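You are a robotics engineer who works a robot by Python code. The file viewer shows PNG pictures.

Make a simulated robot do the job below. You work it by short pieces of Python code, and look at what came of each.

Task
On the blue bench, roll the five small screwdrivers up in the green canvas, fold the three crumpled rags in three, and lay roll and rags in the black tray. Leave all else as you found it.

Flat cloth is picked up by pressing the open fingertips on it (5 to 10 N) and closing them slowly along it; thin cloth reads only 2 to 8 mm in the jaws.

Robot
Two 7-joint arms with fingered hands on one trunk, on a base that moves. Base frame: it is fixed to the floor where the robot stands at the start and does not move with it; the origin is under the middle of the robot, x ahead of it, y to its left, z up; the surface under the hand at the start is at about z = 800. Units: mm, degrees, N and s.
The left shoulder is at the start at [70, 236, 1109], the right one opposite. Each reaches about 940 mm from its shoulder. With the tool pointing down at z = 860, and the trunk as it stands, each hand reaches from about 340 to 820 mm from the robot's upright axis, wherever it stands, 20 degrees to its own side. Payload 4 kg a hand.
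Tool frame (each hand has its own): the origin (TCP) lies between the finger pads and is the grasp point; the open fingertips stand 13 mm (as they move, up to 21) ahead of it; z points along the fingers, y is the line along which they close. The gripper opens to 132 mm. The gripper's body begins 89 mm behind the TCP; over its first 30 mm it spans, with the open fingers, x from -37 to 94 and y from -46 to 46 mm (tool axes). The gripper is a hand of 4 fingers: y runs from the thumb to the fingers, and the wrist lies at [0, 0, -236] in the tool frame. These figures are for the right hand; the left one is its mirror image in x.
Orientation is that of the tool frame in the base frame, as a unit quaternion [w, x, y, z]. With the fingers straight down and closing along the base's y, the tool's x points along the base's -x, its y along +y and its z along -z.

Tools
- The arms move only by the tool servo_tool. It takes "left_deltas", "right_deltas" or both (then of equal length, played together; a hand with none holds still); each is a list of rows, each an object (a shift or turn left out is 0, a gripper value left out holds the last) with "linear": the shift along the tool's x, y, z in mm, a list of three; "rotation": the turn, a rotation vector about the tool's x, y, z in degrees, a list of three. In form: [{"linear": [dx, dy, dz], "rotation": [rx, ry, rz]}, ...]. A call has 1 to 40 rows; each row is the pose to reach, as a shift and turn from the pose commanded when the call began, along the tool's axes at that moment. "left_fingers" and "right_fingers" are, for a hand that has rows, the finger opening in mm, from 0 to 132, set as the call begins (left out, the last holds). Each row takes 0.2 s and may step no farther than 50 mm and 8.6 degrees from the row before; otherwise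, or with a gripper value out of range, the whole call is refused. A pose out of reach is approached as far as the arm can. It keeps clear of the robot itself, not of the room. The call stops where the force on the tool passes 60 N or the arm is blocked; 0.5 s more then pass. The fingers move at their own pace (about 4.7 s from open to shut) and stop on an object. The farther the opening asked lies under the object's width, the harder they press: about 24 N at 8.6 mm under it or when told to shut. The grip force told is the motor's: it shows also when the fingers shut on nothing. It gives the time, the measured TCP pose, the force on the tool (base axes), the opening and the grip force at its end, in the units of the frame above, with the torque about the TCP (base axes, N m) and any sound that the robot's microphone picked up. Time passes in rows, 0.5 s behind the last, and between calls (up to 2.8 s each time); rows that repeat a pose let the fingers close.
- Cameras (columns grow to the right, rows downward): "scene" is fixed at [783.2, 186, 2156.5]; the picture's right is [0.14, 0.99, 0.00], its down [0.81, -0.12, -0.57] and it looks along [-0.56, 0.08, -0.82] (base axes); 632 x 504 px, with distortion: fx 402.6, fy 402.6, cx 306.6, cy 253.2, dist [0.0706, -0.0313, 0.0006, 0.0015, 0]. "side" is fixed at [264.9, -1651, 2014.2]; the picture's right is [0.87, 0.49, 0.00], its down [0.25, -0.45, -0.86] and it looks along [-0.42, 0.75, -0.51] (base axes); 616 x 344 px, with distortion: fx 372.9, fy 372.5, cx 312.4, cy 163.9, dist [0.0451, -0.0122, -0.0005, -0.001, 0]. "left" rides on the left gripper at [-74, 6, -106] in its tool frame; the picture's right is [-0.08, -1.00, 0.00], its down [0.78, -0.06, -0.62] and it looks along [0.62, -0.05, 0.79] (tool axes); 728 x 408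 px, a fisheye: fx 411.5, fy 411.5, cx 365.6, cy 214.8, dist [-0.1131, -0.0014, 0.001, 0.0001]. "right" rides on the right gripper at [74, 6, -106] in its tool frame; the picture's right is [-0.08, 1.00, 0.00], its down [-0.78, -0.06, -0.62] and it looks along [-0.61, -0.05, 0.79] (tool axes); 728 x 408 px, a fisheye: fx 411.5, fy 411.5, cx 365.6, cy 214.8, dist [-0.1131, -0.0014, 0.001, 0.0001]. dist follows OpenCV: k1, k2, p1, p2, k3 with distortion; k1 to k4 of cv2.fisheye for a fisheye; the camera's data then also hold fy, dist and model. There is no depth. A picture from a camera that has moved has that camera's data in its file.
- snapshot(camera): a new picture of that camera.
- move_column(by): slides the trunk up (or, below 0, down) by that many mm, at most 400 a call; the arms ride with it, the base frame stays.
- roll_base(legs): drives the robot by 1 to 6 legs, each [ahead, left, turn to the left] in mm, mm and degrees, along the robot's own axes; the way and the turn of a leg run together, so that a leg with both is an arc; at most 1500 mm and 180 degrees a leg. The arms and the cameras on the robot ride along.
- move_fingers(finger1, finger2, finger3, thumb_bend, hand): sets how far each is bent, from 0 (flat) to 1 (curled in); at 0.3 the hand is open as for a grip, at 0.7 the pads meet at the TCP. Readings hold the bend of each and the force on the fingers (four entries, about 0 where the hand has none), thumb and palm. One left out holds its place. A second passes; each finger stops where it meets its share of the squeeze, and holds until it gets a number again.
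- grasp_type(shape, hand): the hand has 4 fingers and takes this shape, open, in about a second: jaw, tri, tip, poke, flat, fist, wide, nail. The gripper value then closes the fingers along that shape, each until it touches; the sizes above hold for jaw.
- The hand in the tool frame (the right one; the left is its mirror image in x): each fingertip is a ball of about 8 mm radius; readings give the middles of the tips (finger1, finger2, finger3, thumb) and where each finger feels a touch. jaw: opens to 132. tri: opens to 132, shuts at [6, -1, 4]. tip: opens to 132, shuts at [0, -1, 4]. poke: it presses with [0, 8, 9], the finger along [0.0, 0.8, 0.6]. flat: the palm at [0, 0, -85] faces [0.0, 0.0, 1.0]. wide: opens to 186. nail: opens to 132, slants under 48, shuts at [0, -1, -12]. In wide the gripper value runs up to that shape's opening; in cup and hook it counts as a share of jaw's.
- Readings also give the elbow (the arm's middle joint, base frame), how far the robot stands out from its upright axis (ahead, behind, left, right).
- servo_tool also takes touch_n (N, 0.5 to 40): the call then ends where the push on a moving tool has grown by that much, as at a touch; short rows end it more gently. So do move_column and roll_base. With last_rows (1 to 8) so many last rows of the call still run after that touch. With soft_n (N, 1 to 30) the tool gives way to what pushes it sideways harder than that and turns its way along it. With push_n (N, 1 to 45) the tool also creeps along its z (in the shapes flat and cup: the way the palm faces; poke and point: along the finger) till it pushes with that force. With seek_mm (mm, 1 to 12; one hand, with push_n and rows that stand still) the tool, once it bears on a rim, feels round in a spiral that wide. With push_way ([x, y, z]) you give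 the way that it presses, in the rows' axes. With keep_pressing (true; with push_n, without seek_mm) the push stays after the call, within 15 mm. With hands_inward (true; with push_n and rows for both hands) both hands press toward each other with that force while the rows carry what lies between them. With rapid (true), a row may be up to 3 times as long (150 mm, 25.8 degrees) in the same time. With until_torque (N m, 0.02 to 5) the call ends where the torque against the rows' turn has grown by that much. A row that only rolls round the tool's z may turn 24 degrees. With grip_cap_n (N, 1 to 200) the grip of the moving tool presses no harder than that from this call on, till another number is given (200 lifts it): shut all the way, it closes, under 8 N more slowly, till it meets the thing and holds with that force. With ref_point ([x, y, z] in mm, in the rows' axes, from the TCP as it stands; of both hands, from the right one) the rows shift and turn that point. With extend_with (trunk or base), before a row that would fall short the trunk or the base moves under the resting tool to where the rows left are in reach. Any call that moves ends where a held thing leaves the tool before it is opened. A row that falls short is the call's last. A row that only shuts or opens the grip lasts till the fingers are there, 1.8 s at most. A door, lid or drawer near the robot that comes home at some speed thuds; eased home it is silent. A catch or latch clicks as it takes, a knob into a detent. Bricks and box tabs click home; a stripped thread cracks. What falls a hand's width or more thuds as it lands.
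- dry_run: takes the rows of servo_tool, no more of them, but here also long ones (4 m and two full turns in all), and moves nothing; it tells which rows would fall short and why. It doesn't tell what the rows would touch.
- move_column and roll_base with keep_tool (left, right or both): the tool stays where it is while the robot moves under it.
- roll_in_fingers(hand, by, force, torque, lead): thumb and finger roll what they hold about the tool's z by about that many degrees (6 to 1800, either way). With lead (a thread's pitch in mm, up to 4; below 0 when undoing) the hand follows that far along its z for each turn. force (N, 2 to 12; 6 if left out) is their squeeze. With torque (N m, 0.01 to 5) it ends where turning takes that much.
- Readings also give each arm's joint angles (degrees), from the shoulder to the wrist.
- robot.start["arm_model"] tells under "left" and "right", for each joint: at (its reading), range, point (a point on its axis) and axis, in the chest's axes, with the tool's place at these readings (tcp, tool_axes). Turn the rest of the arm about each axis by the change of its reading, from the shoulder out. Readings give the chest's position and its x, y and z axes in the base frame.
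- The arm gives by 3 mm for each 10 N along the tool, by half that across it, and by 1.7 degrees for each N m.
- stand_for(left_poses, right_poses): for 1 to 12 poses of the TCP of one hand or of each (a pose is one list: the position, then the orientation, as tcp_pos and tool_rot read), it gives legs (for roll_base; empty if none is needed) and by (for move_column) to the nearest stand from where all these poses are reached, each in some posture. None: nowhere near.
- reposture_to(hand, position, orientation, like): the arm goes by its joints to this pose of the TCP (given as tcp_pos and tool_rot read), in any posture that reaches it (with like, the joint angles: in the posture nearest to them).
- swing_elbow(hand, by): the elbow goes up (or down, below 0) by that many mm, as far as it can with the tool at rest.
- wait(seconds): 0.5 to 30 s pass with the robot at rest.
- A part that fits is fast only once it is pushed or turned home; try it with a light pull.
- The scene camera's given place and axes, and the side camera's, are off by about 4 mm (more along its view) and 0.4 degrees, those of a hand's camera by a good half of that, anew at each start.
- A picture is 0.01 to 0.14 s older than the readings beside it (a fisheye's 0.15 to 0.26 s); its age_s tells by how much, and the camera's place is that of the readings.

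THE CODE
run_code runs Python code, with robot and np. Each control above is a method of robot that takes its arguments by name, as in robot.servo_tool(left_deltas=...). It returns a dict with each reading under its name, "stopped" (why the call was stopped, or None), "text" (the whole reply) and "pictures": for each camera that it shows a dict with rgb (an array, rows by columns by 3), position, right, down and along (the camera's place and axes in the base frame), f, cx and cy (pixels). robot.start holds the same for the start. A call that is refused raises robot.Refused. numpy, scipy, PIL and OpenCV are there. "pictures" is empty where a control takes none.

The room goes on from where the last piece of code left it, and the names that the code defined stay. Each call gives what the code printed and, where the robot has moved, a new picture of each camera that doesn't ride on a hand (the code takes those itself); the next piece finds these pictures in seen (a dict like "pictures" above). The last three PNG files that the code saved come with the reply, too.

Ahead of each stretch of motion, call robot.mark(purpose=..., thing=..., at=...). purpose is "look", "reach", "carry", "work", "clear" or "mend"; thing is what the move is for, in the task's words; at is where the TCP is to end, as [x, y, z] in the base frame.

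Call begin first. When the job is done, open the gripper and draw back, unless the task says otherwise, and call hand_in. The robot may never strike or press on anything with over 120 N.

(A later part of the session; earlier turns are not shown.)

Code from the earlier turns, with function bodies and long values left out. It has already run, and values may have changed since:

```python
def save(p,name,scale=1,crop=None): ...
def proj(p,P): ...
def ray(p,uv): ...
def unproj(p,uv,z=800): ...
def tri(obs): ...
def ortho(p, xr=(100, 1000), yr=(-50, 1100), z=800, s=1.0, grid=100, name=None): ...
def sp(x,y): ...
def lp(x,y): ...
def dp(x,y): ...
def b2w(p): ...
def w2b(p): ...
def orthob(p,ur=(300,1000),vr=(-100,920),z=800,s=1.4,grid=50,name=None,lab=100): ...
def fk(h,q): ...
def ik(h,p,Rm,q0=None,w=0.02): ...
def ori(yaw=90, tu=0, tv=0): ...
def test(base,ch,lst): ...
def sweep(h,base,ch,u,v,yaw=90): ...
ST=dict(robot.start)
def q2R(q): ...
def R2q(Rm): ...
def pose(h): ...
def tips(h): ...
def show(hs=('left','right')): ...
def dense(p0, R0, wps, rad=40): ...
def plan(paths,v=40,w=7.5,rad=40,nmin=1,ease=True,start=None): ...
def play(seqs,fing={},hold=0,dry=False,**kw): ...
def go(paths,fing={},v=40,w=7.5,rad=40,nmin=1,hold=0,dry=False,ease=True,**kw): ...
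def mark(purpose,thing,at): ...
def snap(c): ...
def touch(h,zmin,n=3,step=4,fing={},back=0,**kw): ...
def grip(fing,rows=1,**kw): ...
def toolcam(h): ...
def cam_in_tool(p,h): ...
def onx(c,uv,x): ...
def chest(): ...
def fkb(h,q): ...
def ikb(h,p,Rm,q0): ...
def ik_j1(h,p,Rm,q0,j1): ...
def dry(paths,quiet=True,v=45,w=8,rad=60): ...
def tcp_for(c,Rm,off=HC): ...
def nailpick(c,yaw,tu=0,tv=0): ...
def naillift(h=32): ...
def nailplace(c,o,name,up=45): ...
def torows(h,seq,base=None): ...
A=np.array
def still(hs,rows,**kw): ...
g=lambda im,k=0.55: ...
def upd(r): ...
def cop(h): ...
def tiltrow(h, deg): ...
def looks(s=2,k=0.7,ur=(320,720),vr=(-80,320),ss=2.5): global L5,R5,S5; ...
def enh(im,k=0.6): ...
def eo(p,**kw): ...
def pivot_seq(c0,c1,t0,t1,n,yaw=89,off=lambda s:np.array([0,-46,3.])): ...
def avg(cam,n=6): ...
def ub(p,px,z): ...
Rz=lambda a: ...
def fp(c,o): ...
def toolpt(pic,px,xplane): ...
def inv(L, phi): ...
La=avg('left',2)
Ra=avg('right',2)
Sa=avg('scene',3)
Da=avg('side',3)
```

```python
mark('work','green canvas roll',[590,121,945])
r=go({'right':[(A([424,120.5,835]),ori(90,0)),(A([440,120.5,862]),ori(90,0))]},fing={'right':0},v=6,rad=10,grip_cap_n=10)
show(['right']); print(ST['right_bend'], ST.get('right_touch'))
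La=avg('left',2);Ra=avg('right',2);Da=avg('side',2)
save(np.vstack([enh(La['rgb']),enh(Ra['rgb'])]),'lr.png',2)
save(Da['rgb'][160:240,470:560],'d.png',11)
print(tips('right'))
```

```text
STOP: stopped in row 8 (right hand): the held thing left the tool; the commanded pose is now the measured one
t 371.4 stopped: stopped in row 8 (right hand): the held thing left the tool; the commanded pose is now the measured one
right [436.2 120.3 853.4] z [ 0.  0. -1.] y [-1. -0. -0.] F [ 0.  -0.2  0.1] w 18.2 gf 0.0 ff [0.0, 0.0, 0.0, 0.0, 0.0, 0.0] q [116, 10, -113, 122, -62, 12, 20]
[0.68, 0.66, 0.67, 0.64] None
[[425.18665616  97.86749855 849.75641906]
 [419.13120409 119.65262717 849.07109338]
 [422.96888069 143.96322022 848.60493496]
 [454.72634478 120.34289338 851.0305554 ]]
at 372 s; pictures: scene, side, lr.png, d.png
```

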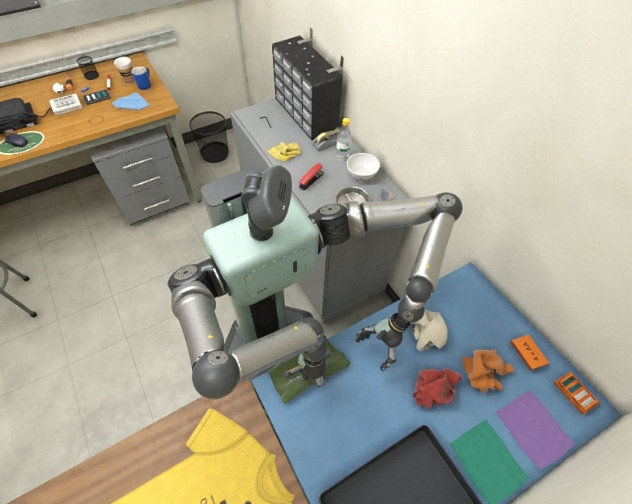

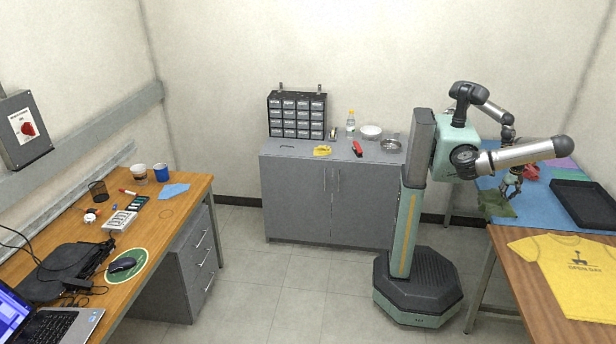

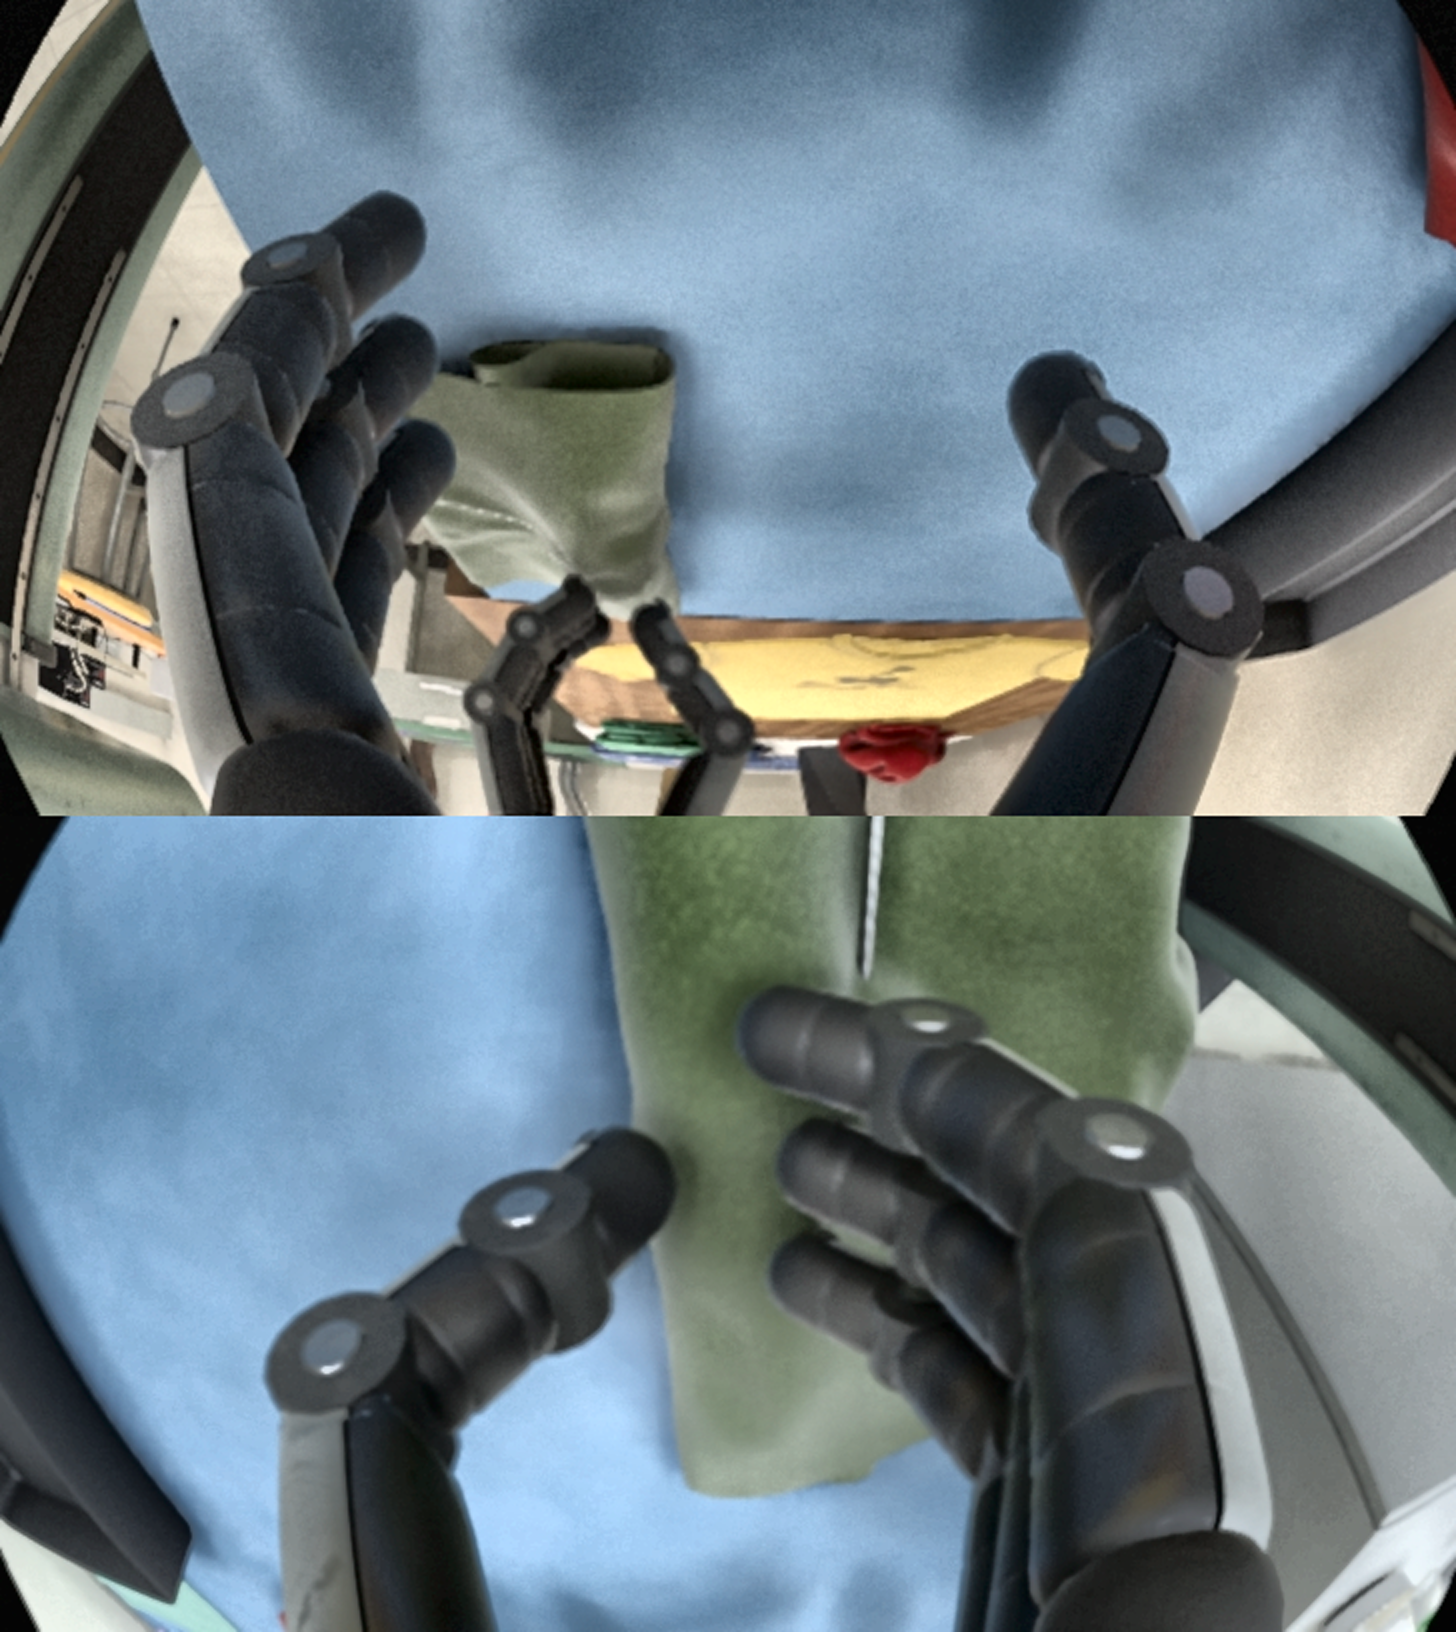

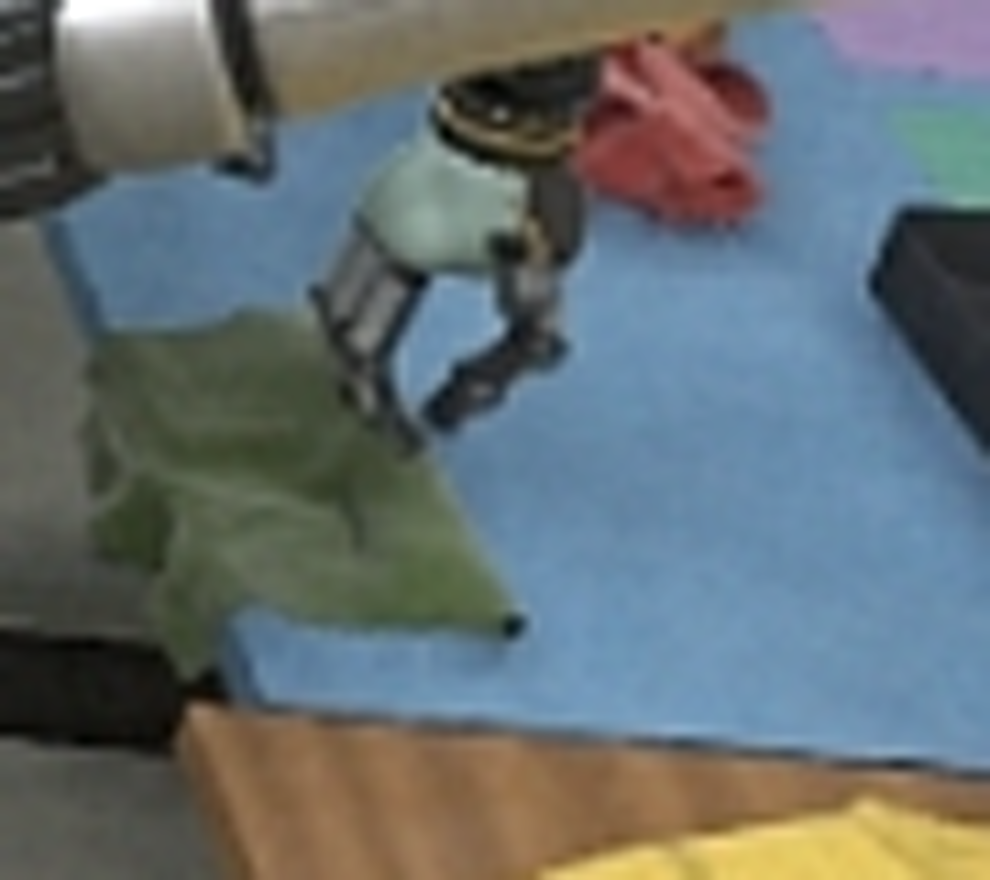

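```python
La=avg('left',4);Ra=avg('right',4);Sa=avg('scene',6);Da=avg('side',6)
save(eo(Sa,ur=(300,500),vr=(-30,280),z=810,s=4,grid=20),'a.png')
save(enh(Ra['rgb'])[0:220,250:640],'r.png',4)
save(enh(La['rgb'])[150:330,180:400],'l.png',7)
```

```text
at 372 s; pictures: a.png, r.png, l.png
```

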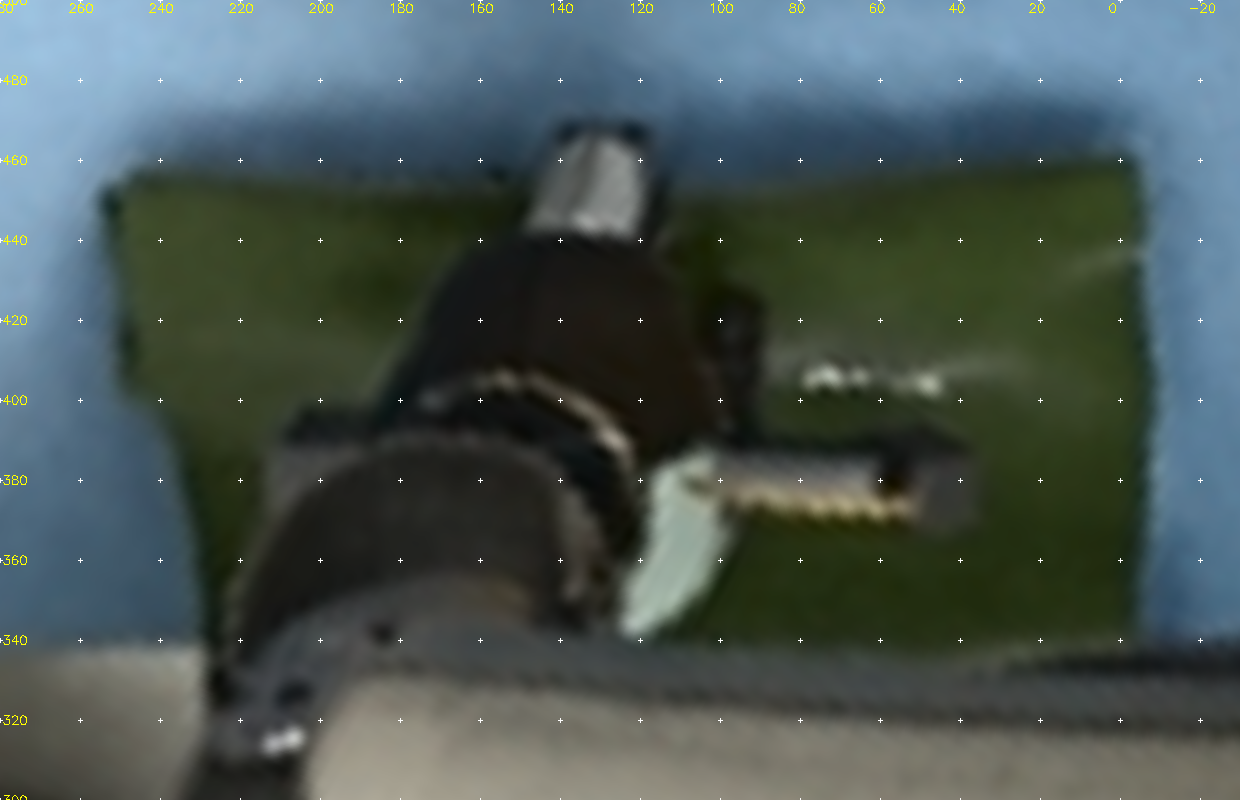

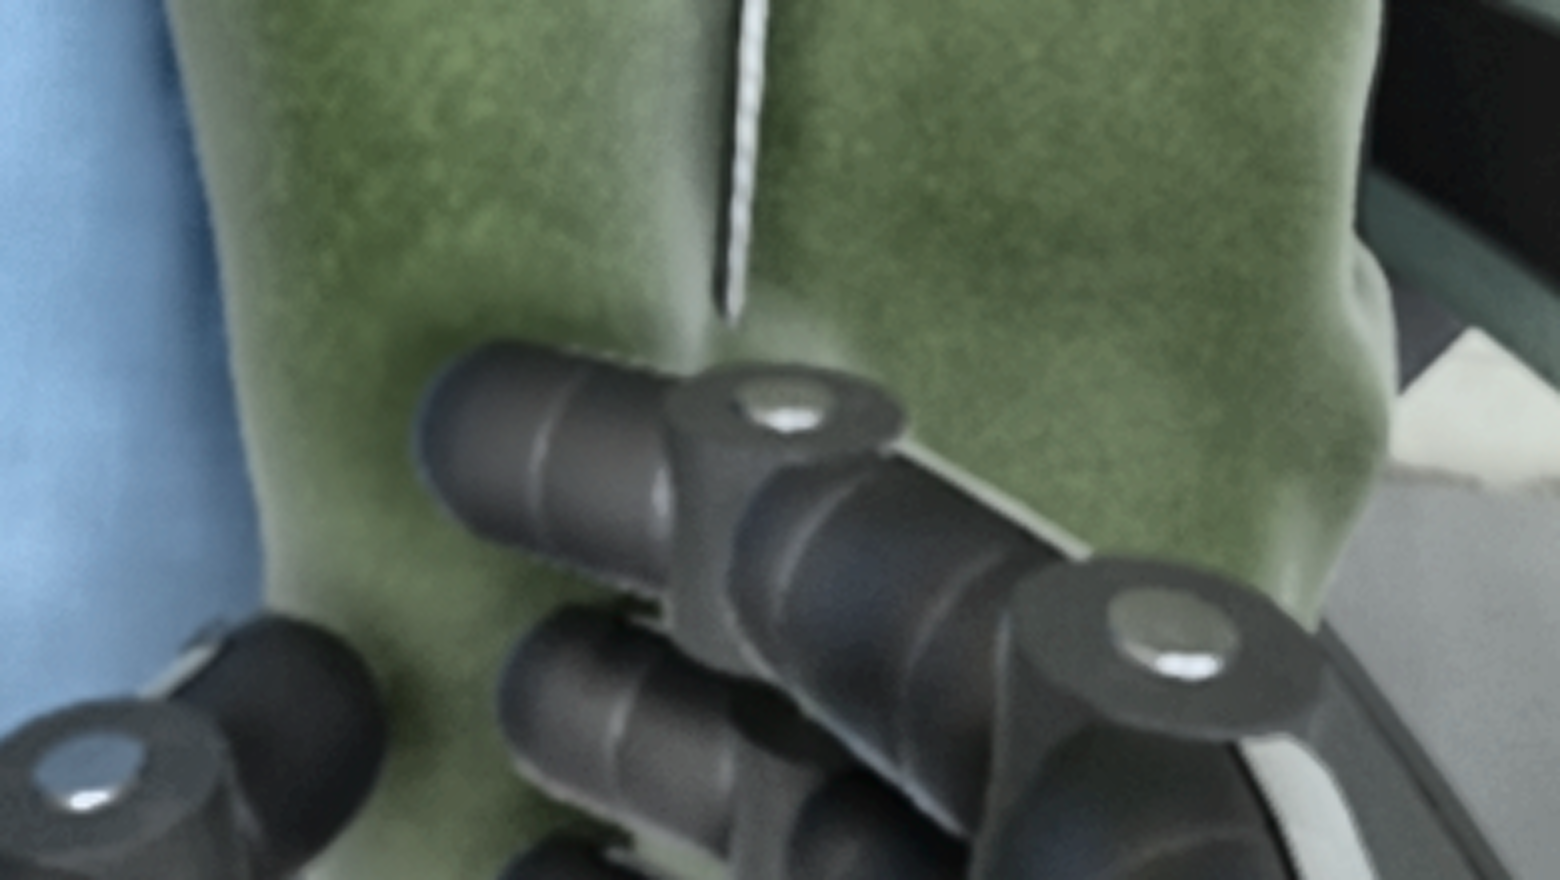

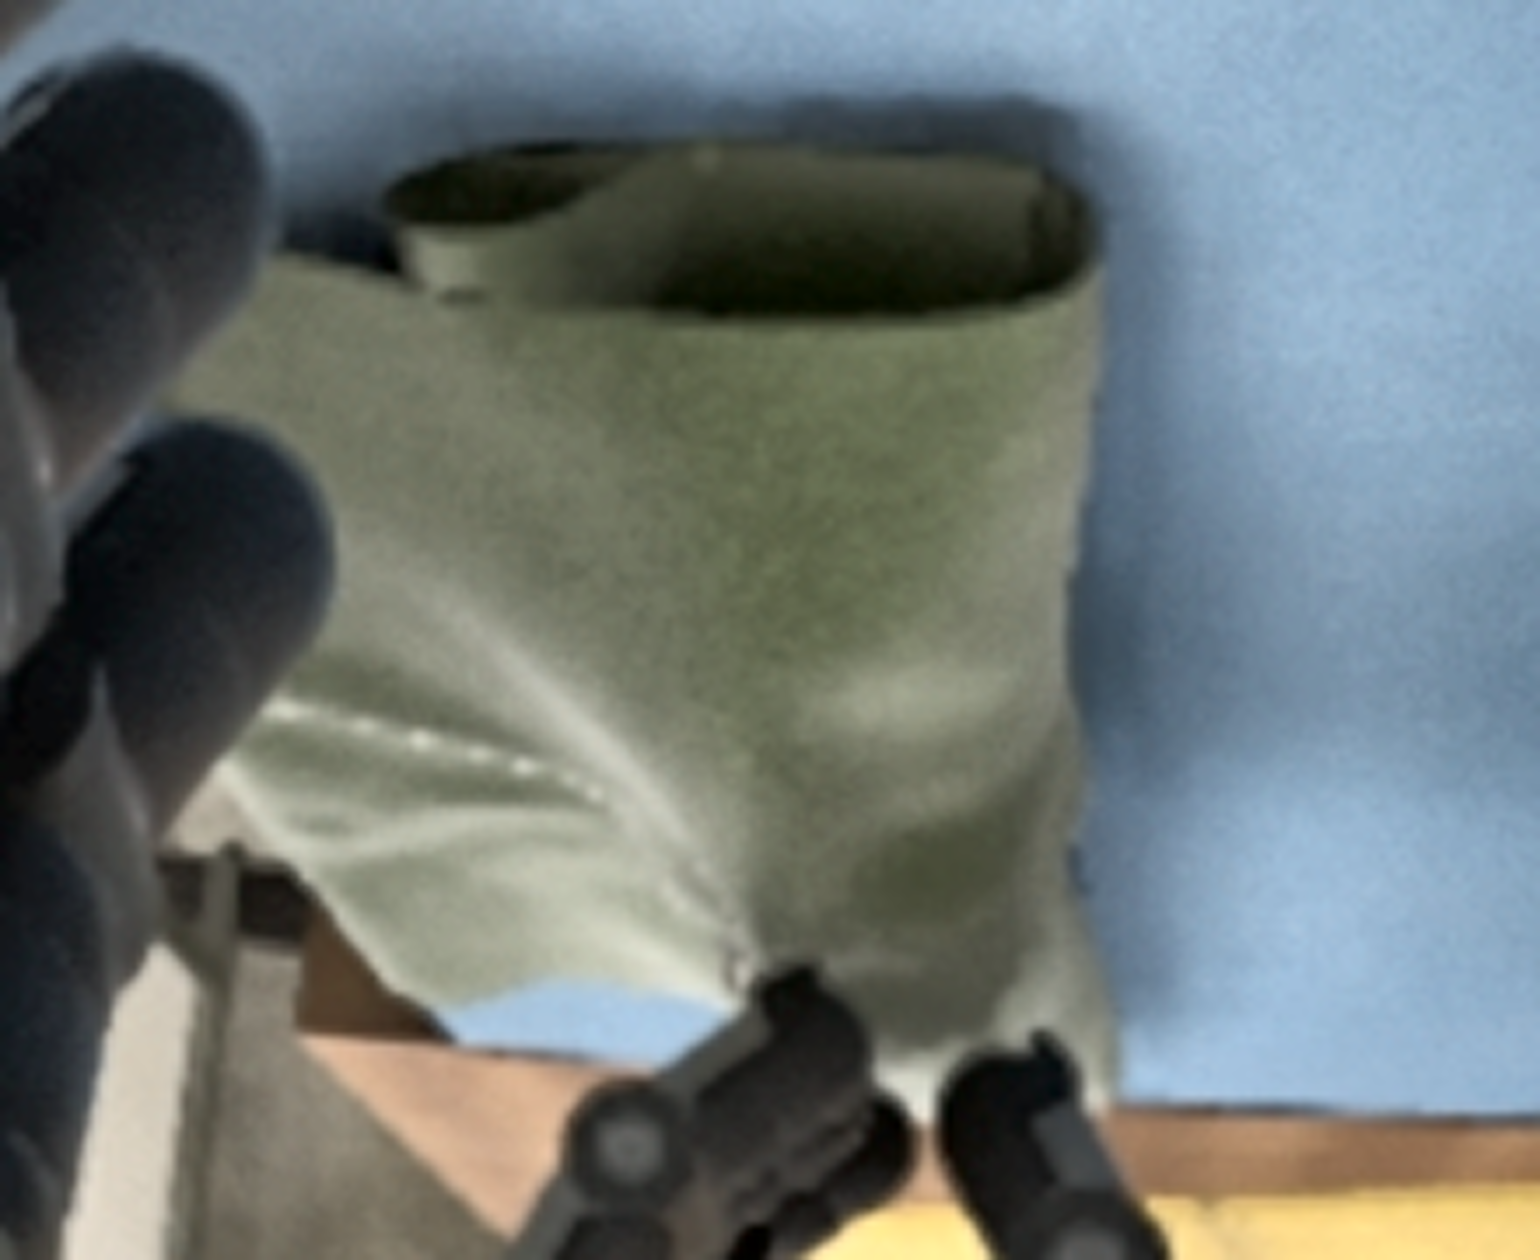

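```python
for z in (806,812,818,824,830):
    print(z, np.round(ub(Ra,(433.3,79.5),z),1), np.round(ub(Ra,(439,0),z),1), np.round(ub(La,(285,286.4),z),1))
# scene
pS=proj(Sa,b2w(A([405,75,810]))); print(pS)
for z in (806,812,818,824,830): print(z,np.round(ub(Sa,np.ravel(pS),z),1))
save(enh(Da['rgb'][175:230,475:535]),'d.png',18)
print(w2b(Ra['position']),w2b(La['position']))
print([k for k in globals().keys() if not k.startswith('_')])
```

```text
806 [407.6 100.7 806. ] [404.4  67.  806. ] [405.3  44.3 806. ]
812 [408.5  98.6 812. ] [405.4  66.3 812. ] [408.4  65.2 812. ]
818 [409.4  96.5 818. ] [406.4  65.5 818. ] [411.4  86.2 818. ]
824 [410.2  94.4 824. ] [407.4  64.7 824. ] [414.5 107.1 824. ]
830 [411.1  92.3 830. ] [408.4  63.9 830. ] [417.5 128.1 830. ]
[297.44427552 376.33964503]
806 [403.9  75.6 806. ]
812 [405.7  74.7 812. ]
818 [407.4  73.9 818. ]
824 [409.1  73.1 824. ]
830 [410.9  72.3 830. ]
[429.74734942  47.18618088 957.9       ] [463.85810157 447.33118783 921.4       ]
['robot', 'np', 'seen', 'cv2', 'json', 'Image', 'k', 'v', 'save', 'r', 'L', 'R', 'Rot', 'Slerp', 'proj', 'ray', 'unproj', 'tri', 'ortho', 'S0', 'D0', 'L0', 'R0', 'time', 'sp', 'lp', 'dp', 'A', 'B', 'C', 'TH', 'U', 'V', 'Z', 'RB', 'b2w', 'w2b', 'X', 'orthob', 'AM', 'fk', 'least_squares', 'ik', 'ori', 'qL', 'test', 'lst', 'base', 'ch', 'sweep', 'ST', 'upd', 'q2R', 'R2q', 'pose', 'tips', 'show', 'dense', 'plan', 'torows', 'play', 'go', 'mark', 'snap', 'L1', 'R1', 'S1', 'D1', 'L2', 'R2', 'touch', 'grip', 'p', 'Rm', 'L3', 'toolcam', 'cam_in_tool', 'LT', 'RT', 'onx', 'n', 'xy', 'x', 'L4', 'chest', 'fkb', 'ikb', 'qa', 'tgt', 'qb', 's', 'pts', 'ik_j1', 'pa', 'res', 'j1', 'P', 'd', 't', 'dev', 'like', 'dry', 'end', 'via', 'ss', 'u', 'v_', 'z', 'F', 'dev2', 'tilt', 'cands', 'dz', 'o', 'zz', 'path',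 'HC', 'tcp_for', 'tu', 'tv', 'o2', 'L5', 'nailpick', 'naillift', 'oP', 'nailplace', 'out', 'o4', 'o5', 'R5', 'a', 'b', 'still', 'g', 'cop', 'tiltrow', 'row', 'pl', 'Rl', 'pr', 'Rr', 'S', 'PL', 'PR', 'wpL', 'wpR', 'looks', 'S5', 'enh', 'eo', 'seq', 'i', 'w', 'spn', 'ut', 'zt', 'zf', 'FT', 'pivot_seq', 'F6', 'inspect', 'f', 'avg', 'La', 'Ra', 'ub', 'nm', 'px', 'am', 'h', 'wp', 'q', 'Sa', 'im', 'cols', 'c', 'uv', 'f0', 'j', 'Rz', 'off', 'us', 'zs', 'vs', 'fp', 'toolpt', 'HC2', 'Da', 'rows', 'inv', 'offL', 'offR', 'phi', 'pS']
at 372 s; pictures: d.png
```

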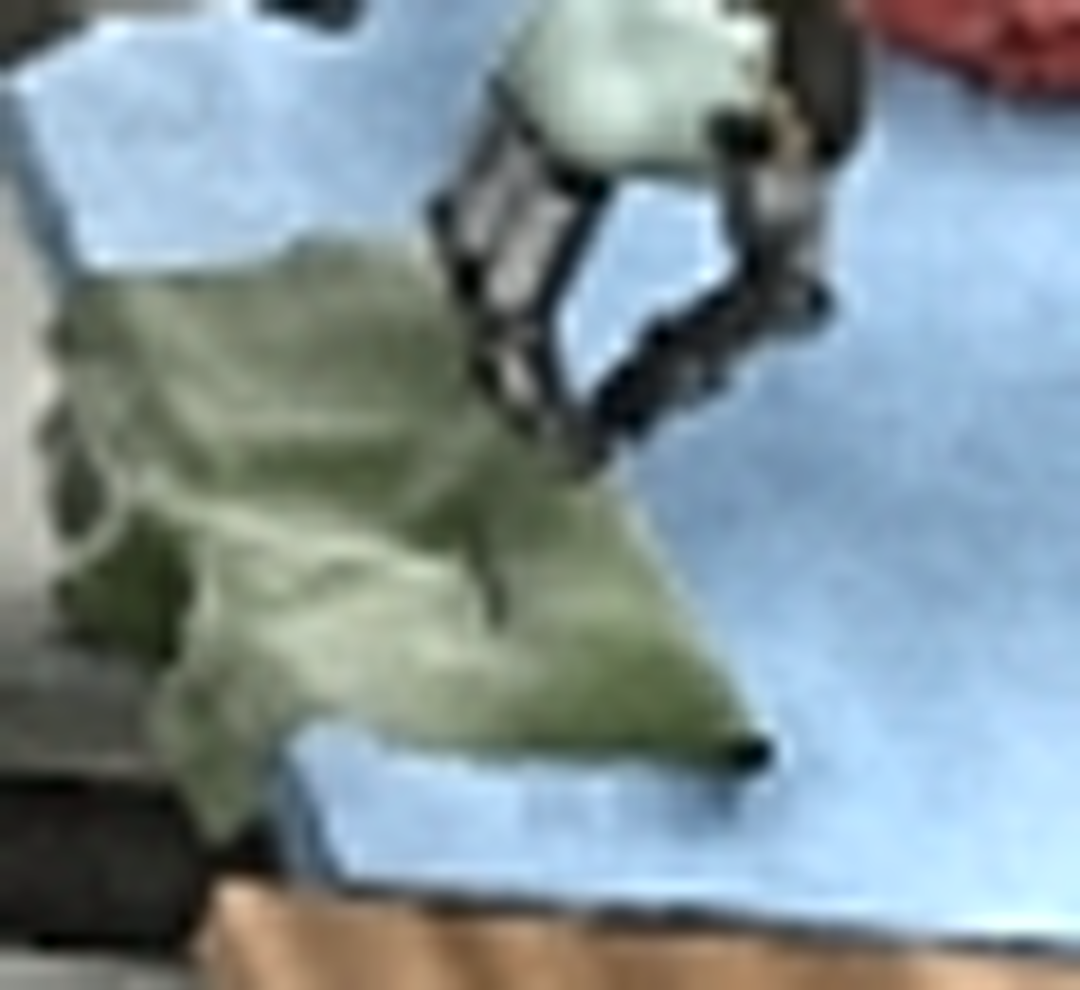

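```python
pr=[(A([400,95,868]),ori(45,0)),(A([366,70,860]),ori(0,0))]
print(dry({'right':pr+[(A([366,70,818]),ori(0,0)),(A([400,70,890]),ori(0,0))]}))
mark('mend','green canvas',[366,70,820])
r=go({'right':pr},fing={'right':46},v=15,w=8,rad=30,grip_cap_n=18)
show(['right'])
La=avg('left',2);Ra=avg('right',3);Sa=avg('scene',3);Da=avg('side',3)
save(np.vstack([enh(La['rgb']),enh(Ra['rgb'])]),'lr.png',2)
save(eo(Sa,ur=(300,500),vr=(-30,280),z=810,s=4,grid=20),'a.png')
save(eo(Ra,ur=(300,500),vr=(-30,280),z=806,s=4,grid=20),'b.png')
```

```text
(14, 'every row is in reach')
t 375.1 stopped: None
right [366.5  70.  859.7] z [ 0.  0. -1.] y [-0.  1.  0.] F [-0.   0.2  1.3] w 45.2 gf 0.1 ff [0.0, 0.0, 0.0, 0.0, 0.0, 0.0] q [113, 18, -106, 139, -68, 7, 120]
at 375 s; pictures: scene, side, lr.png, a.png, b.png
```

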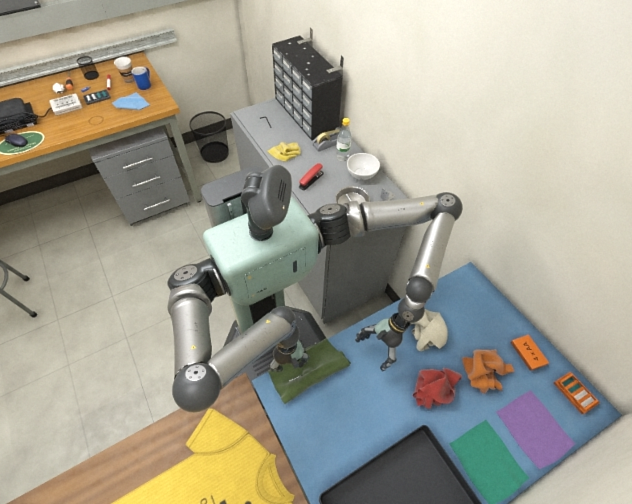

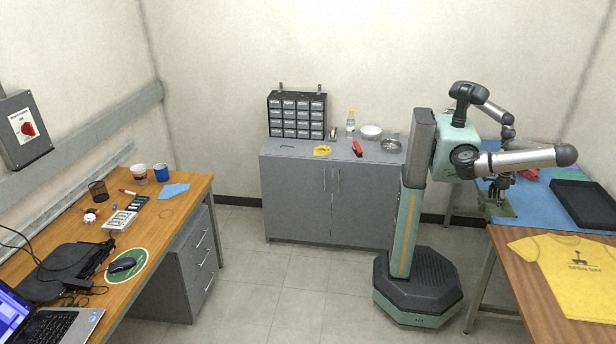

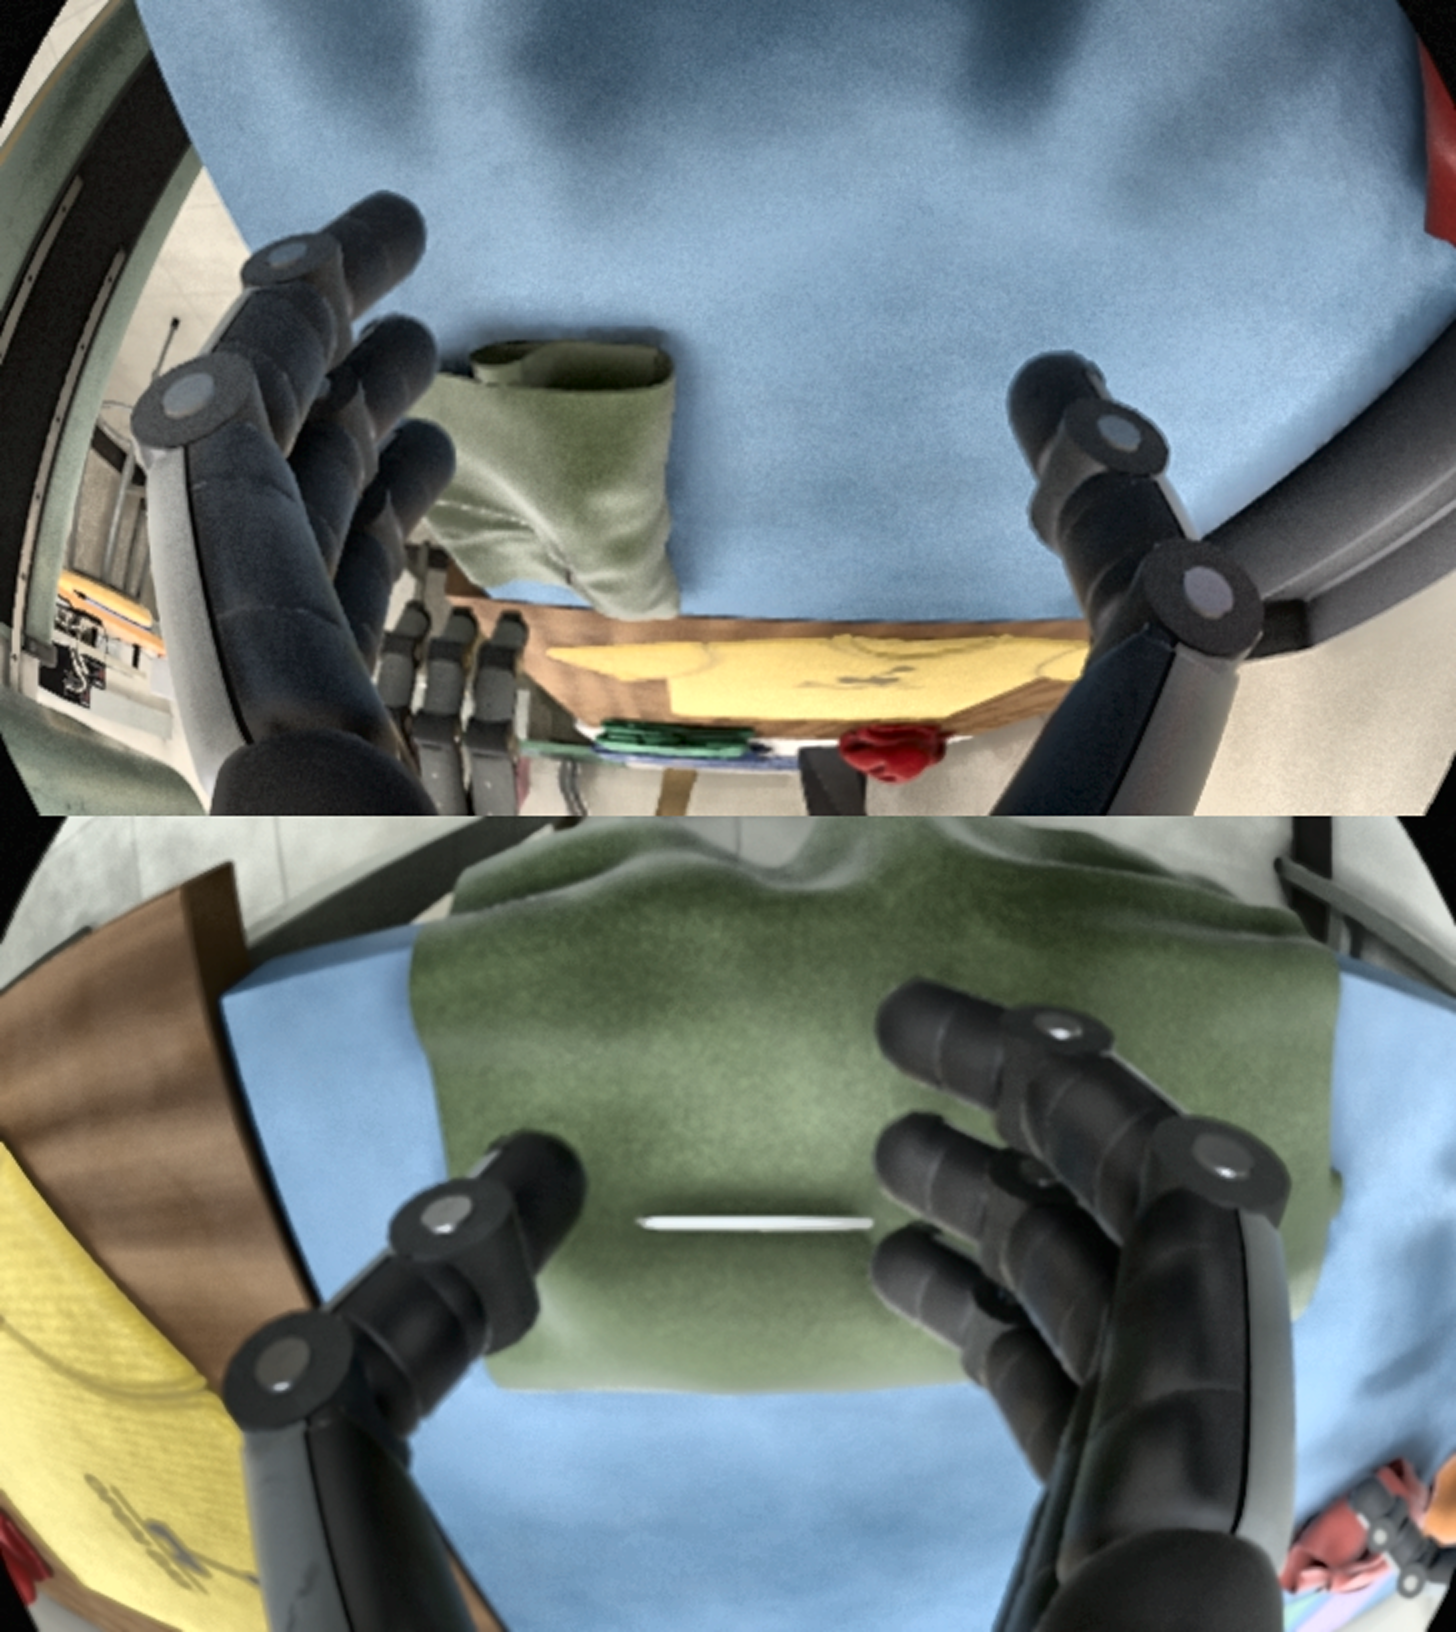

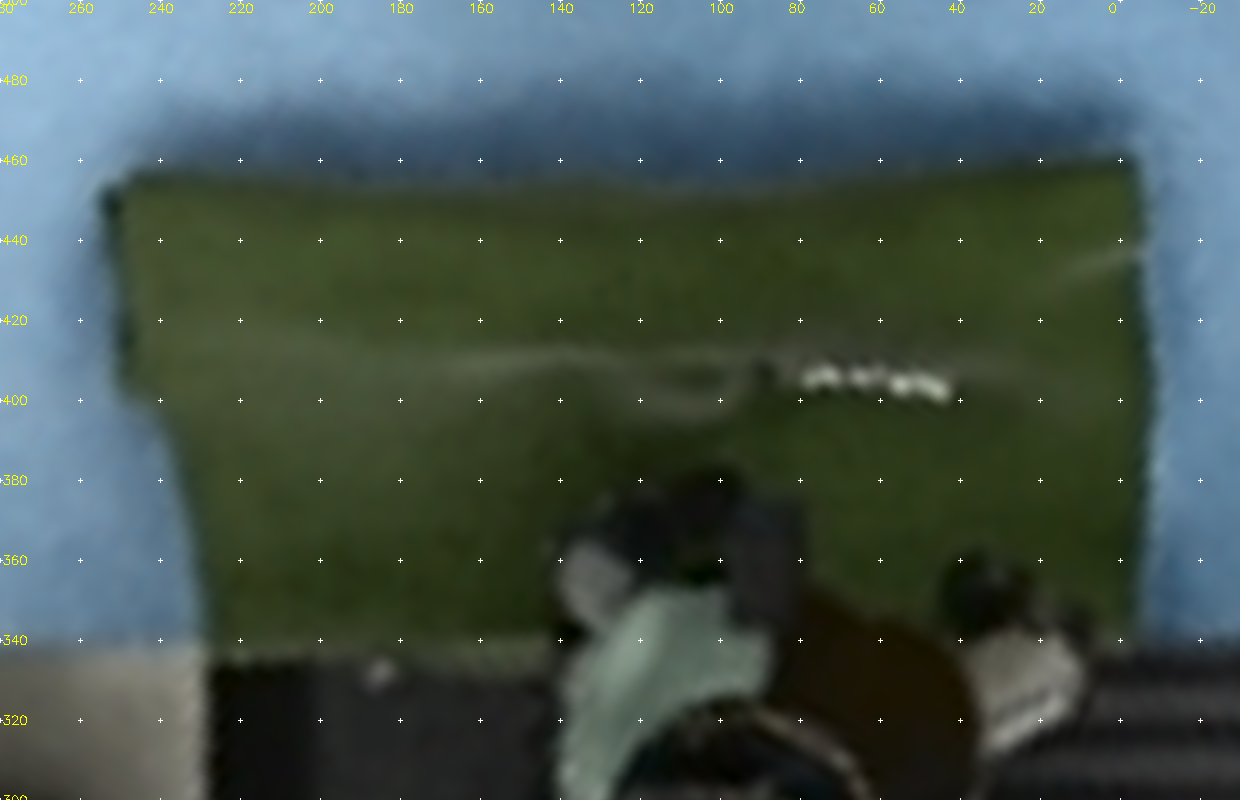

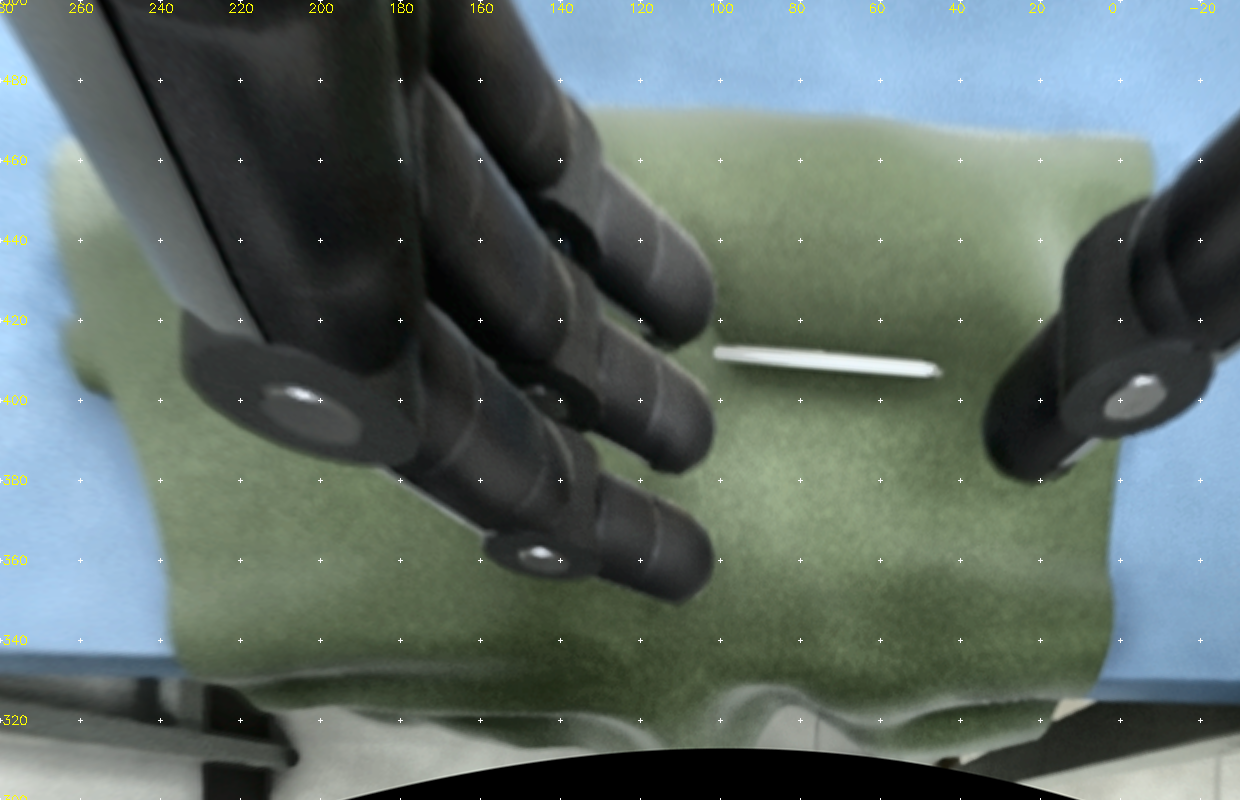

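```python
r=go({'right':[(A([365,68,822]),ori(0,0))]},fing={'right':46},v=10)
r=still(['right'],5,push_n=8)
show(['right']); print(cop('right'))
r=grip({'right':0},rows=3,push_n=7,grip_cap_n=18)
show(['right'])
La=avg('left',2);Ra=avg('right',2)
save(np.vstack([enh(La['rgb']),enh(Ra['rgb'])]),'lr.png',2)
```

```text
t 377.9 stopped: None
right [364.5  68.5 816.6] z [ 0.  0. -1.] y [-0.  1.  0.] F [ 0.6 -0.6  4. ] w 45.2 gf 0.1 ff [0.1, 0.1, 0.0, 0.0, 0.2, 0.0] q [108, 16, -112, 138, -66, 0, 118]
(array([ 0.6, -0.6,  4. ]), array([ 0.079, -0.073, -0.03 ]), array([18., 20.]))
t 381.6 stopped: None
right [364.4  67.3 815.3] z [ 0.  0. -1.] y [-0.  1.  0.] F [ 0.7 -2.4  6.8] w 0.4 gf 17.5 ff [0.1, 0.1, 0.0, 0.1, 0.0, 0.1] q [108, 16, -112, 138, -67, -1, 118]
at 382 s; pictures: scene, side, lr.png
```

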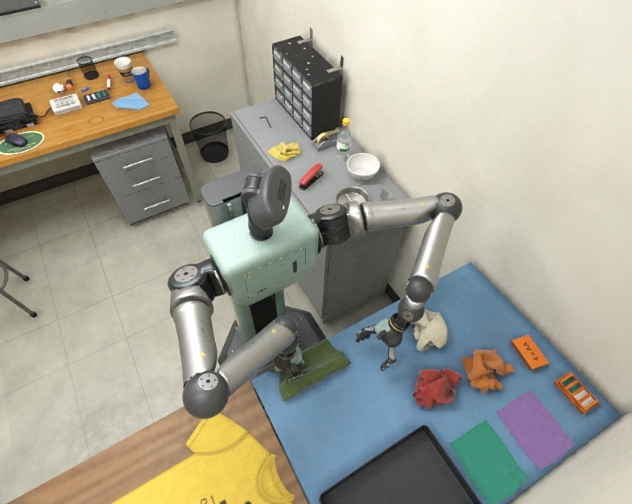

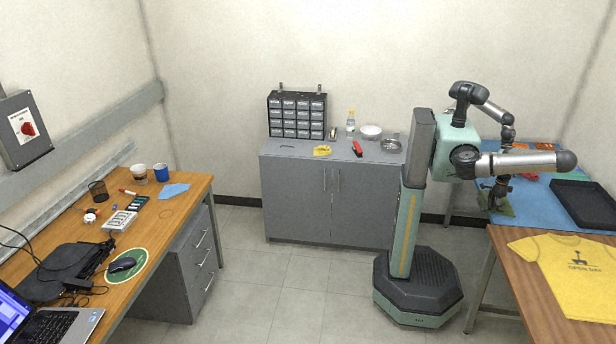

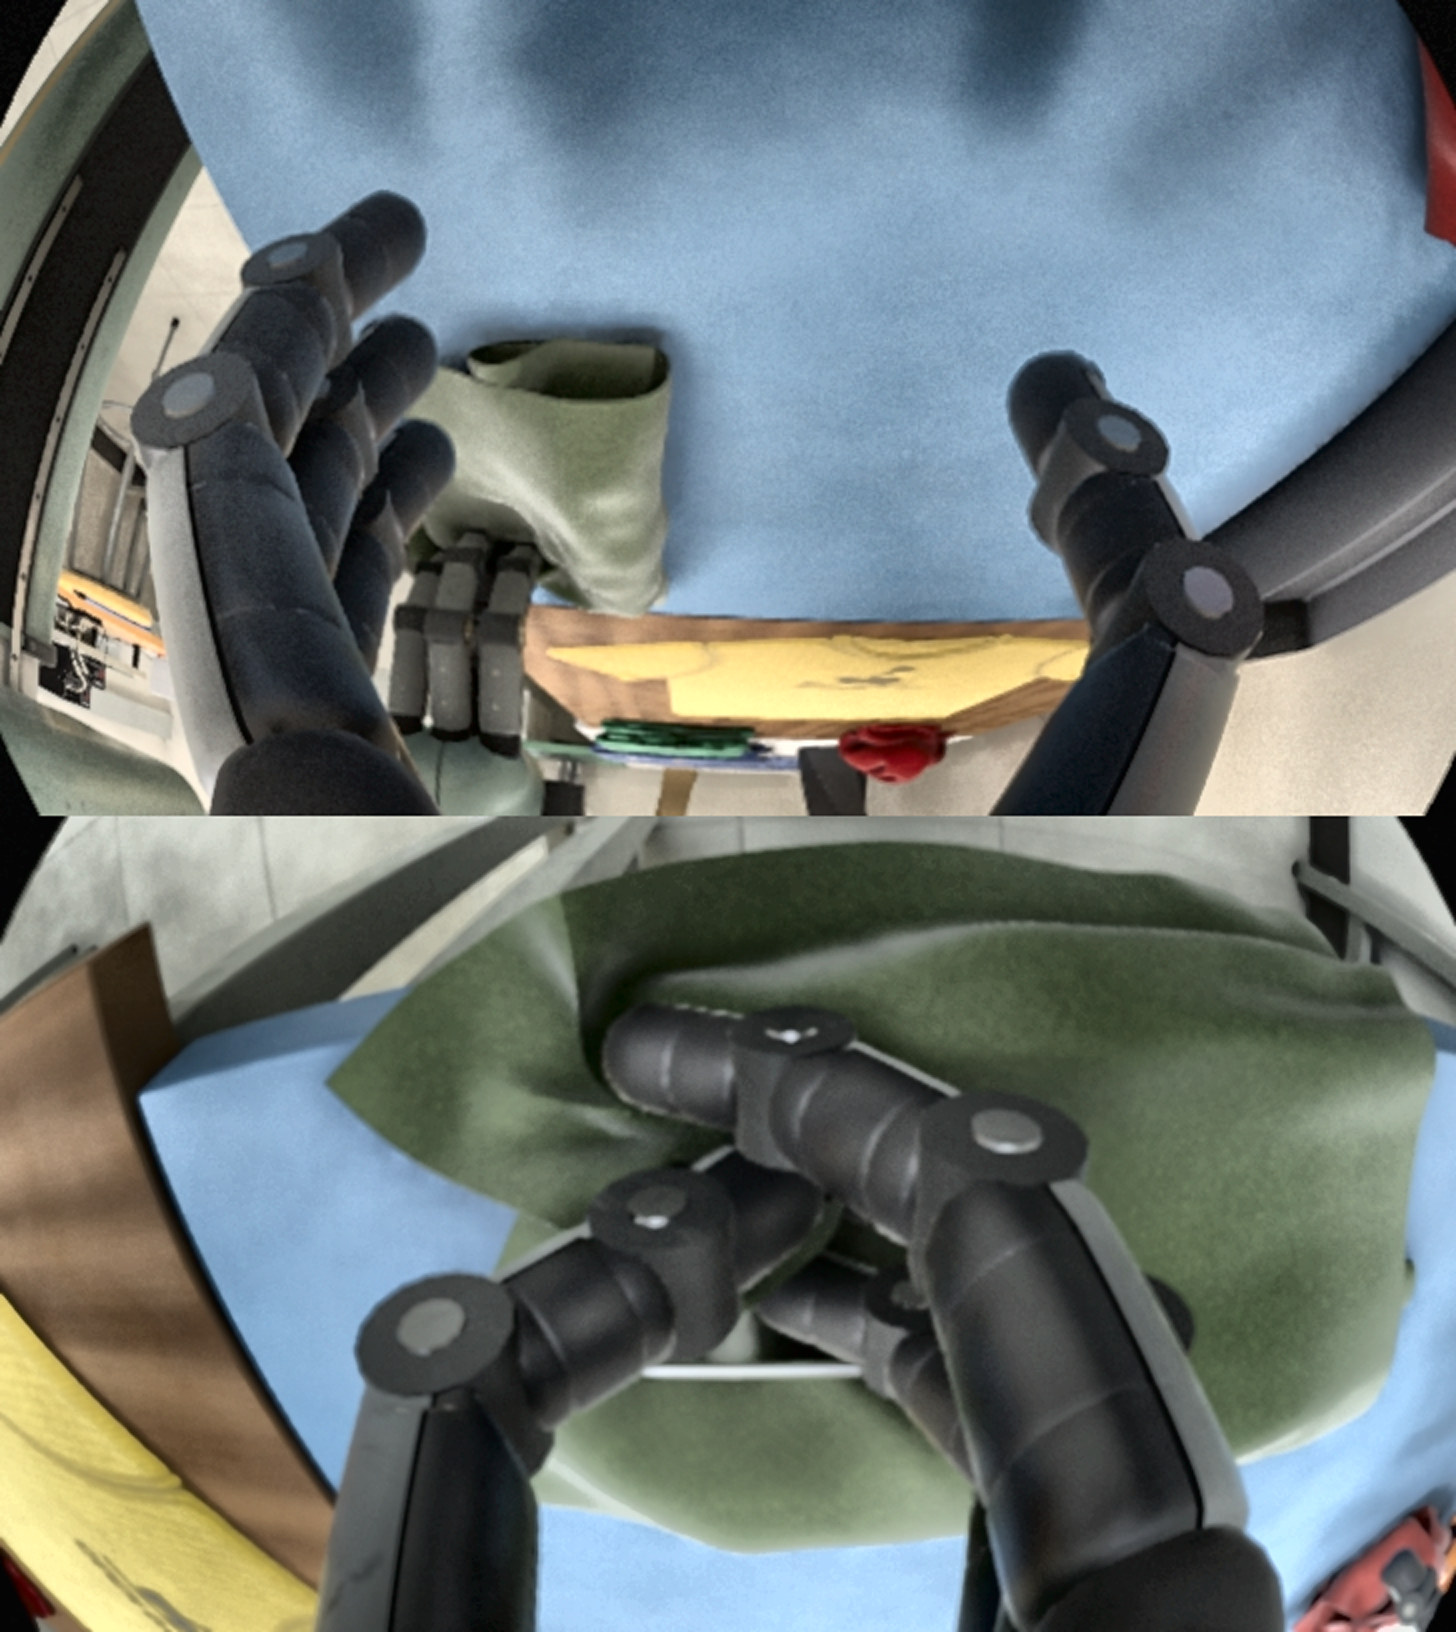

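```python
mark('mend','green canvas',[392,68,862])
r=go({'right':[(A([368,68,832]),ori(0,0)),(A([378,68,850]),ori(0,0)),(A([390,68,860]),ori(0,0))]},fing={'right':0},v=6,rad=10)
show(['right'])
La=avg('left',2);Ra=avg('right',2);Sa=avg('scene',3);Da=avg('side',3)
save(np.vstack([enh(La['rgb']),enh(Ra['rgb'])]),'lr.png',2)
save(eo(Sa,ur=(300,500),vr=(-30,280),z=810,s=4,grid=20),'a.png')
save(enh(Da['rgb'][170:235,470:540]),'d.png',14)
```

```text
t 384.1 stopped: None
right [390.3  69.3 858.2] z [ 0.   -0.01 -1.  ] y [-0.    1.   -0.01] F [-0.  -0.1  0.7] w 0.0 gf 18.2 ff [0.0, 0.0, 0.1, 0.0, 0.1, 0.1] q [112, 19, -107, 135, -69, 8, 114]
at 384 s; pictures: scene, side, lr.png, a.png, d.png
```

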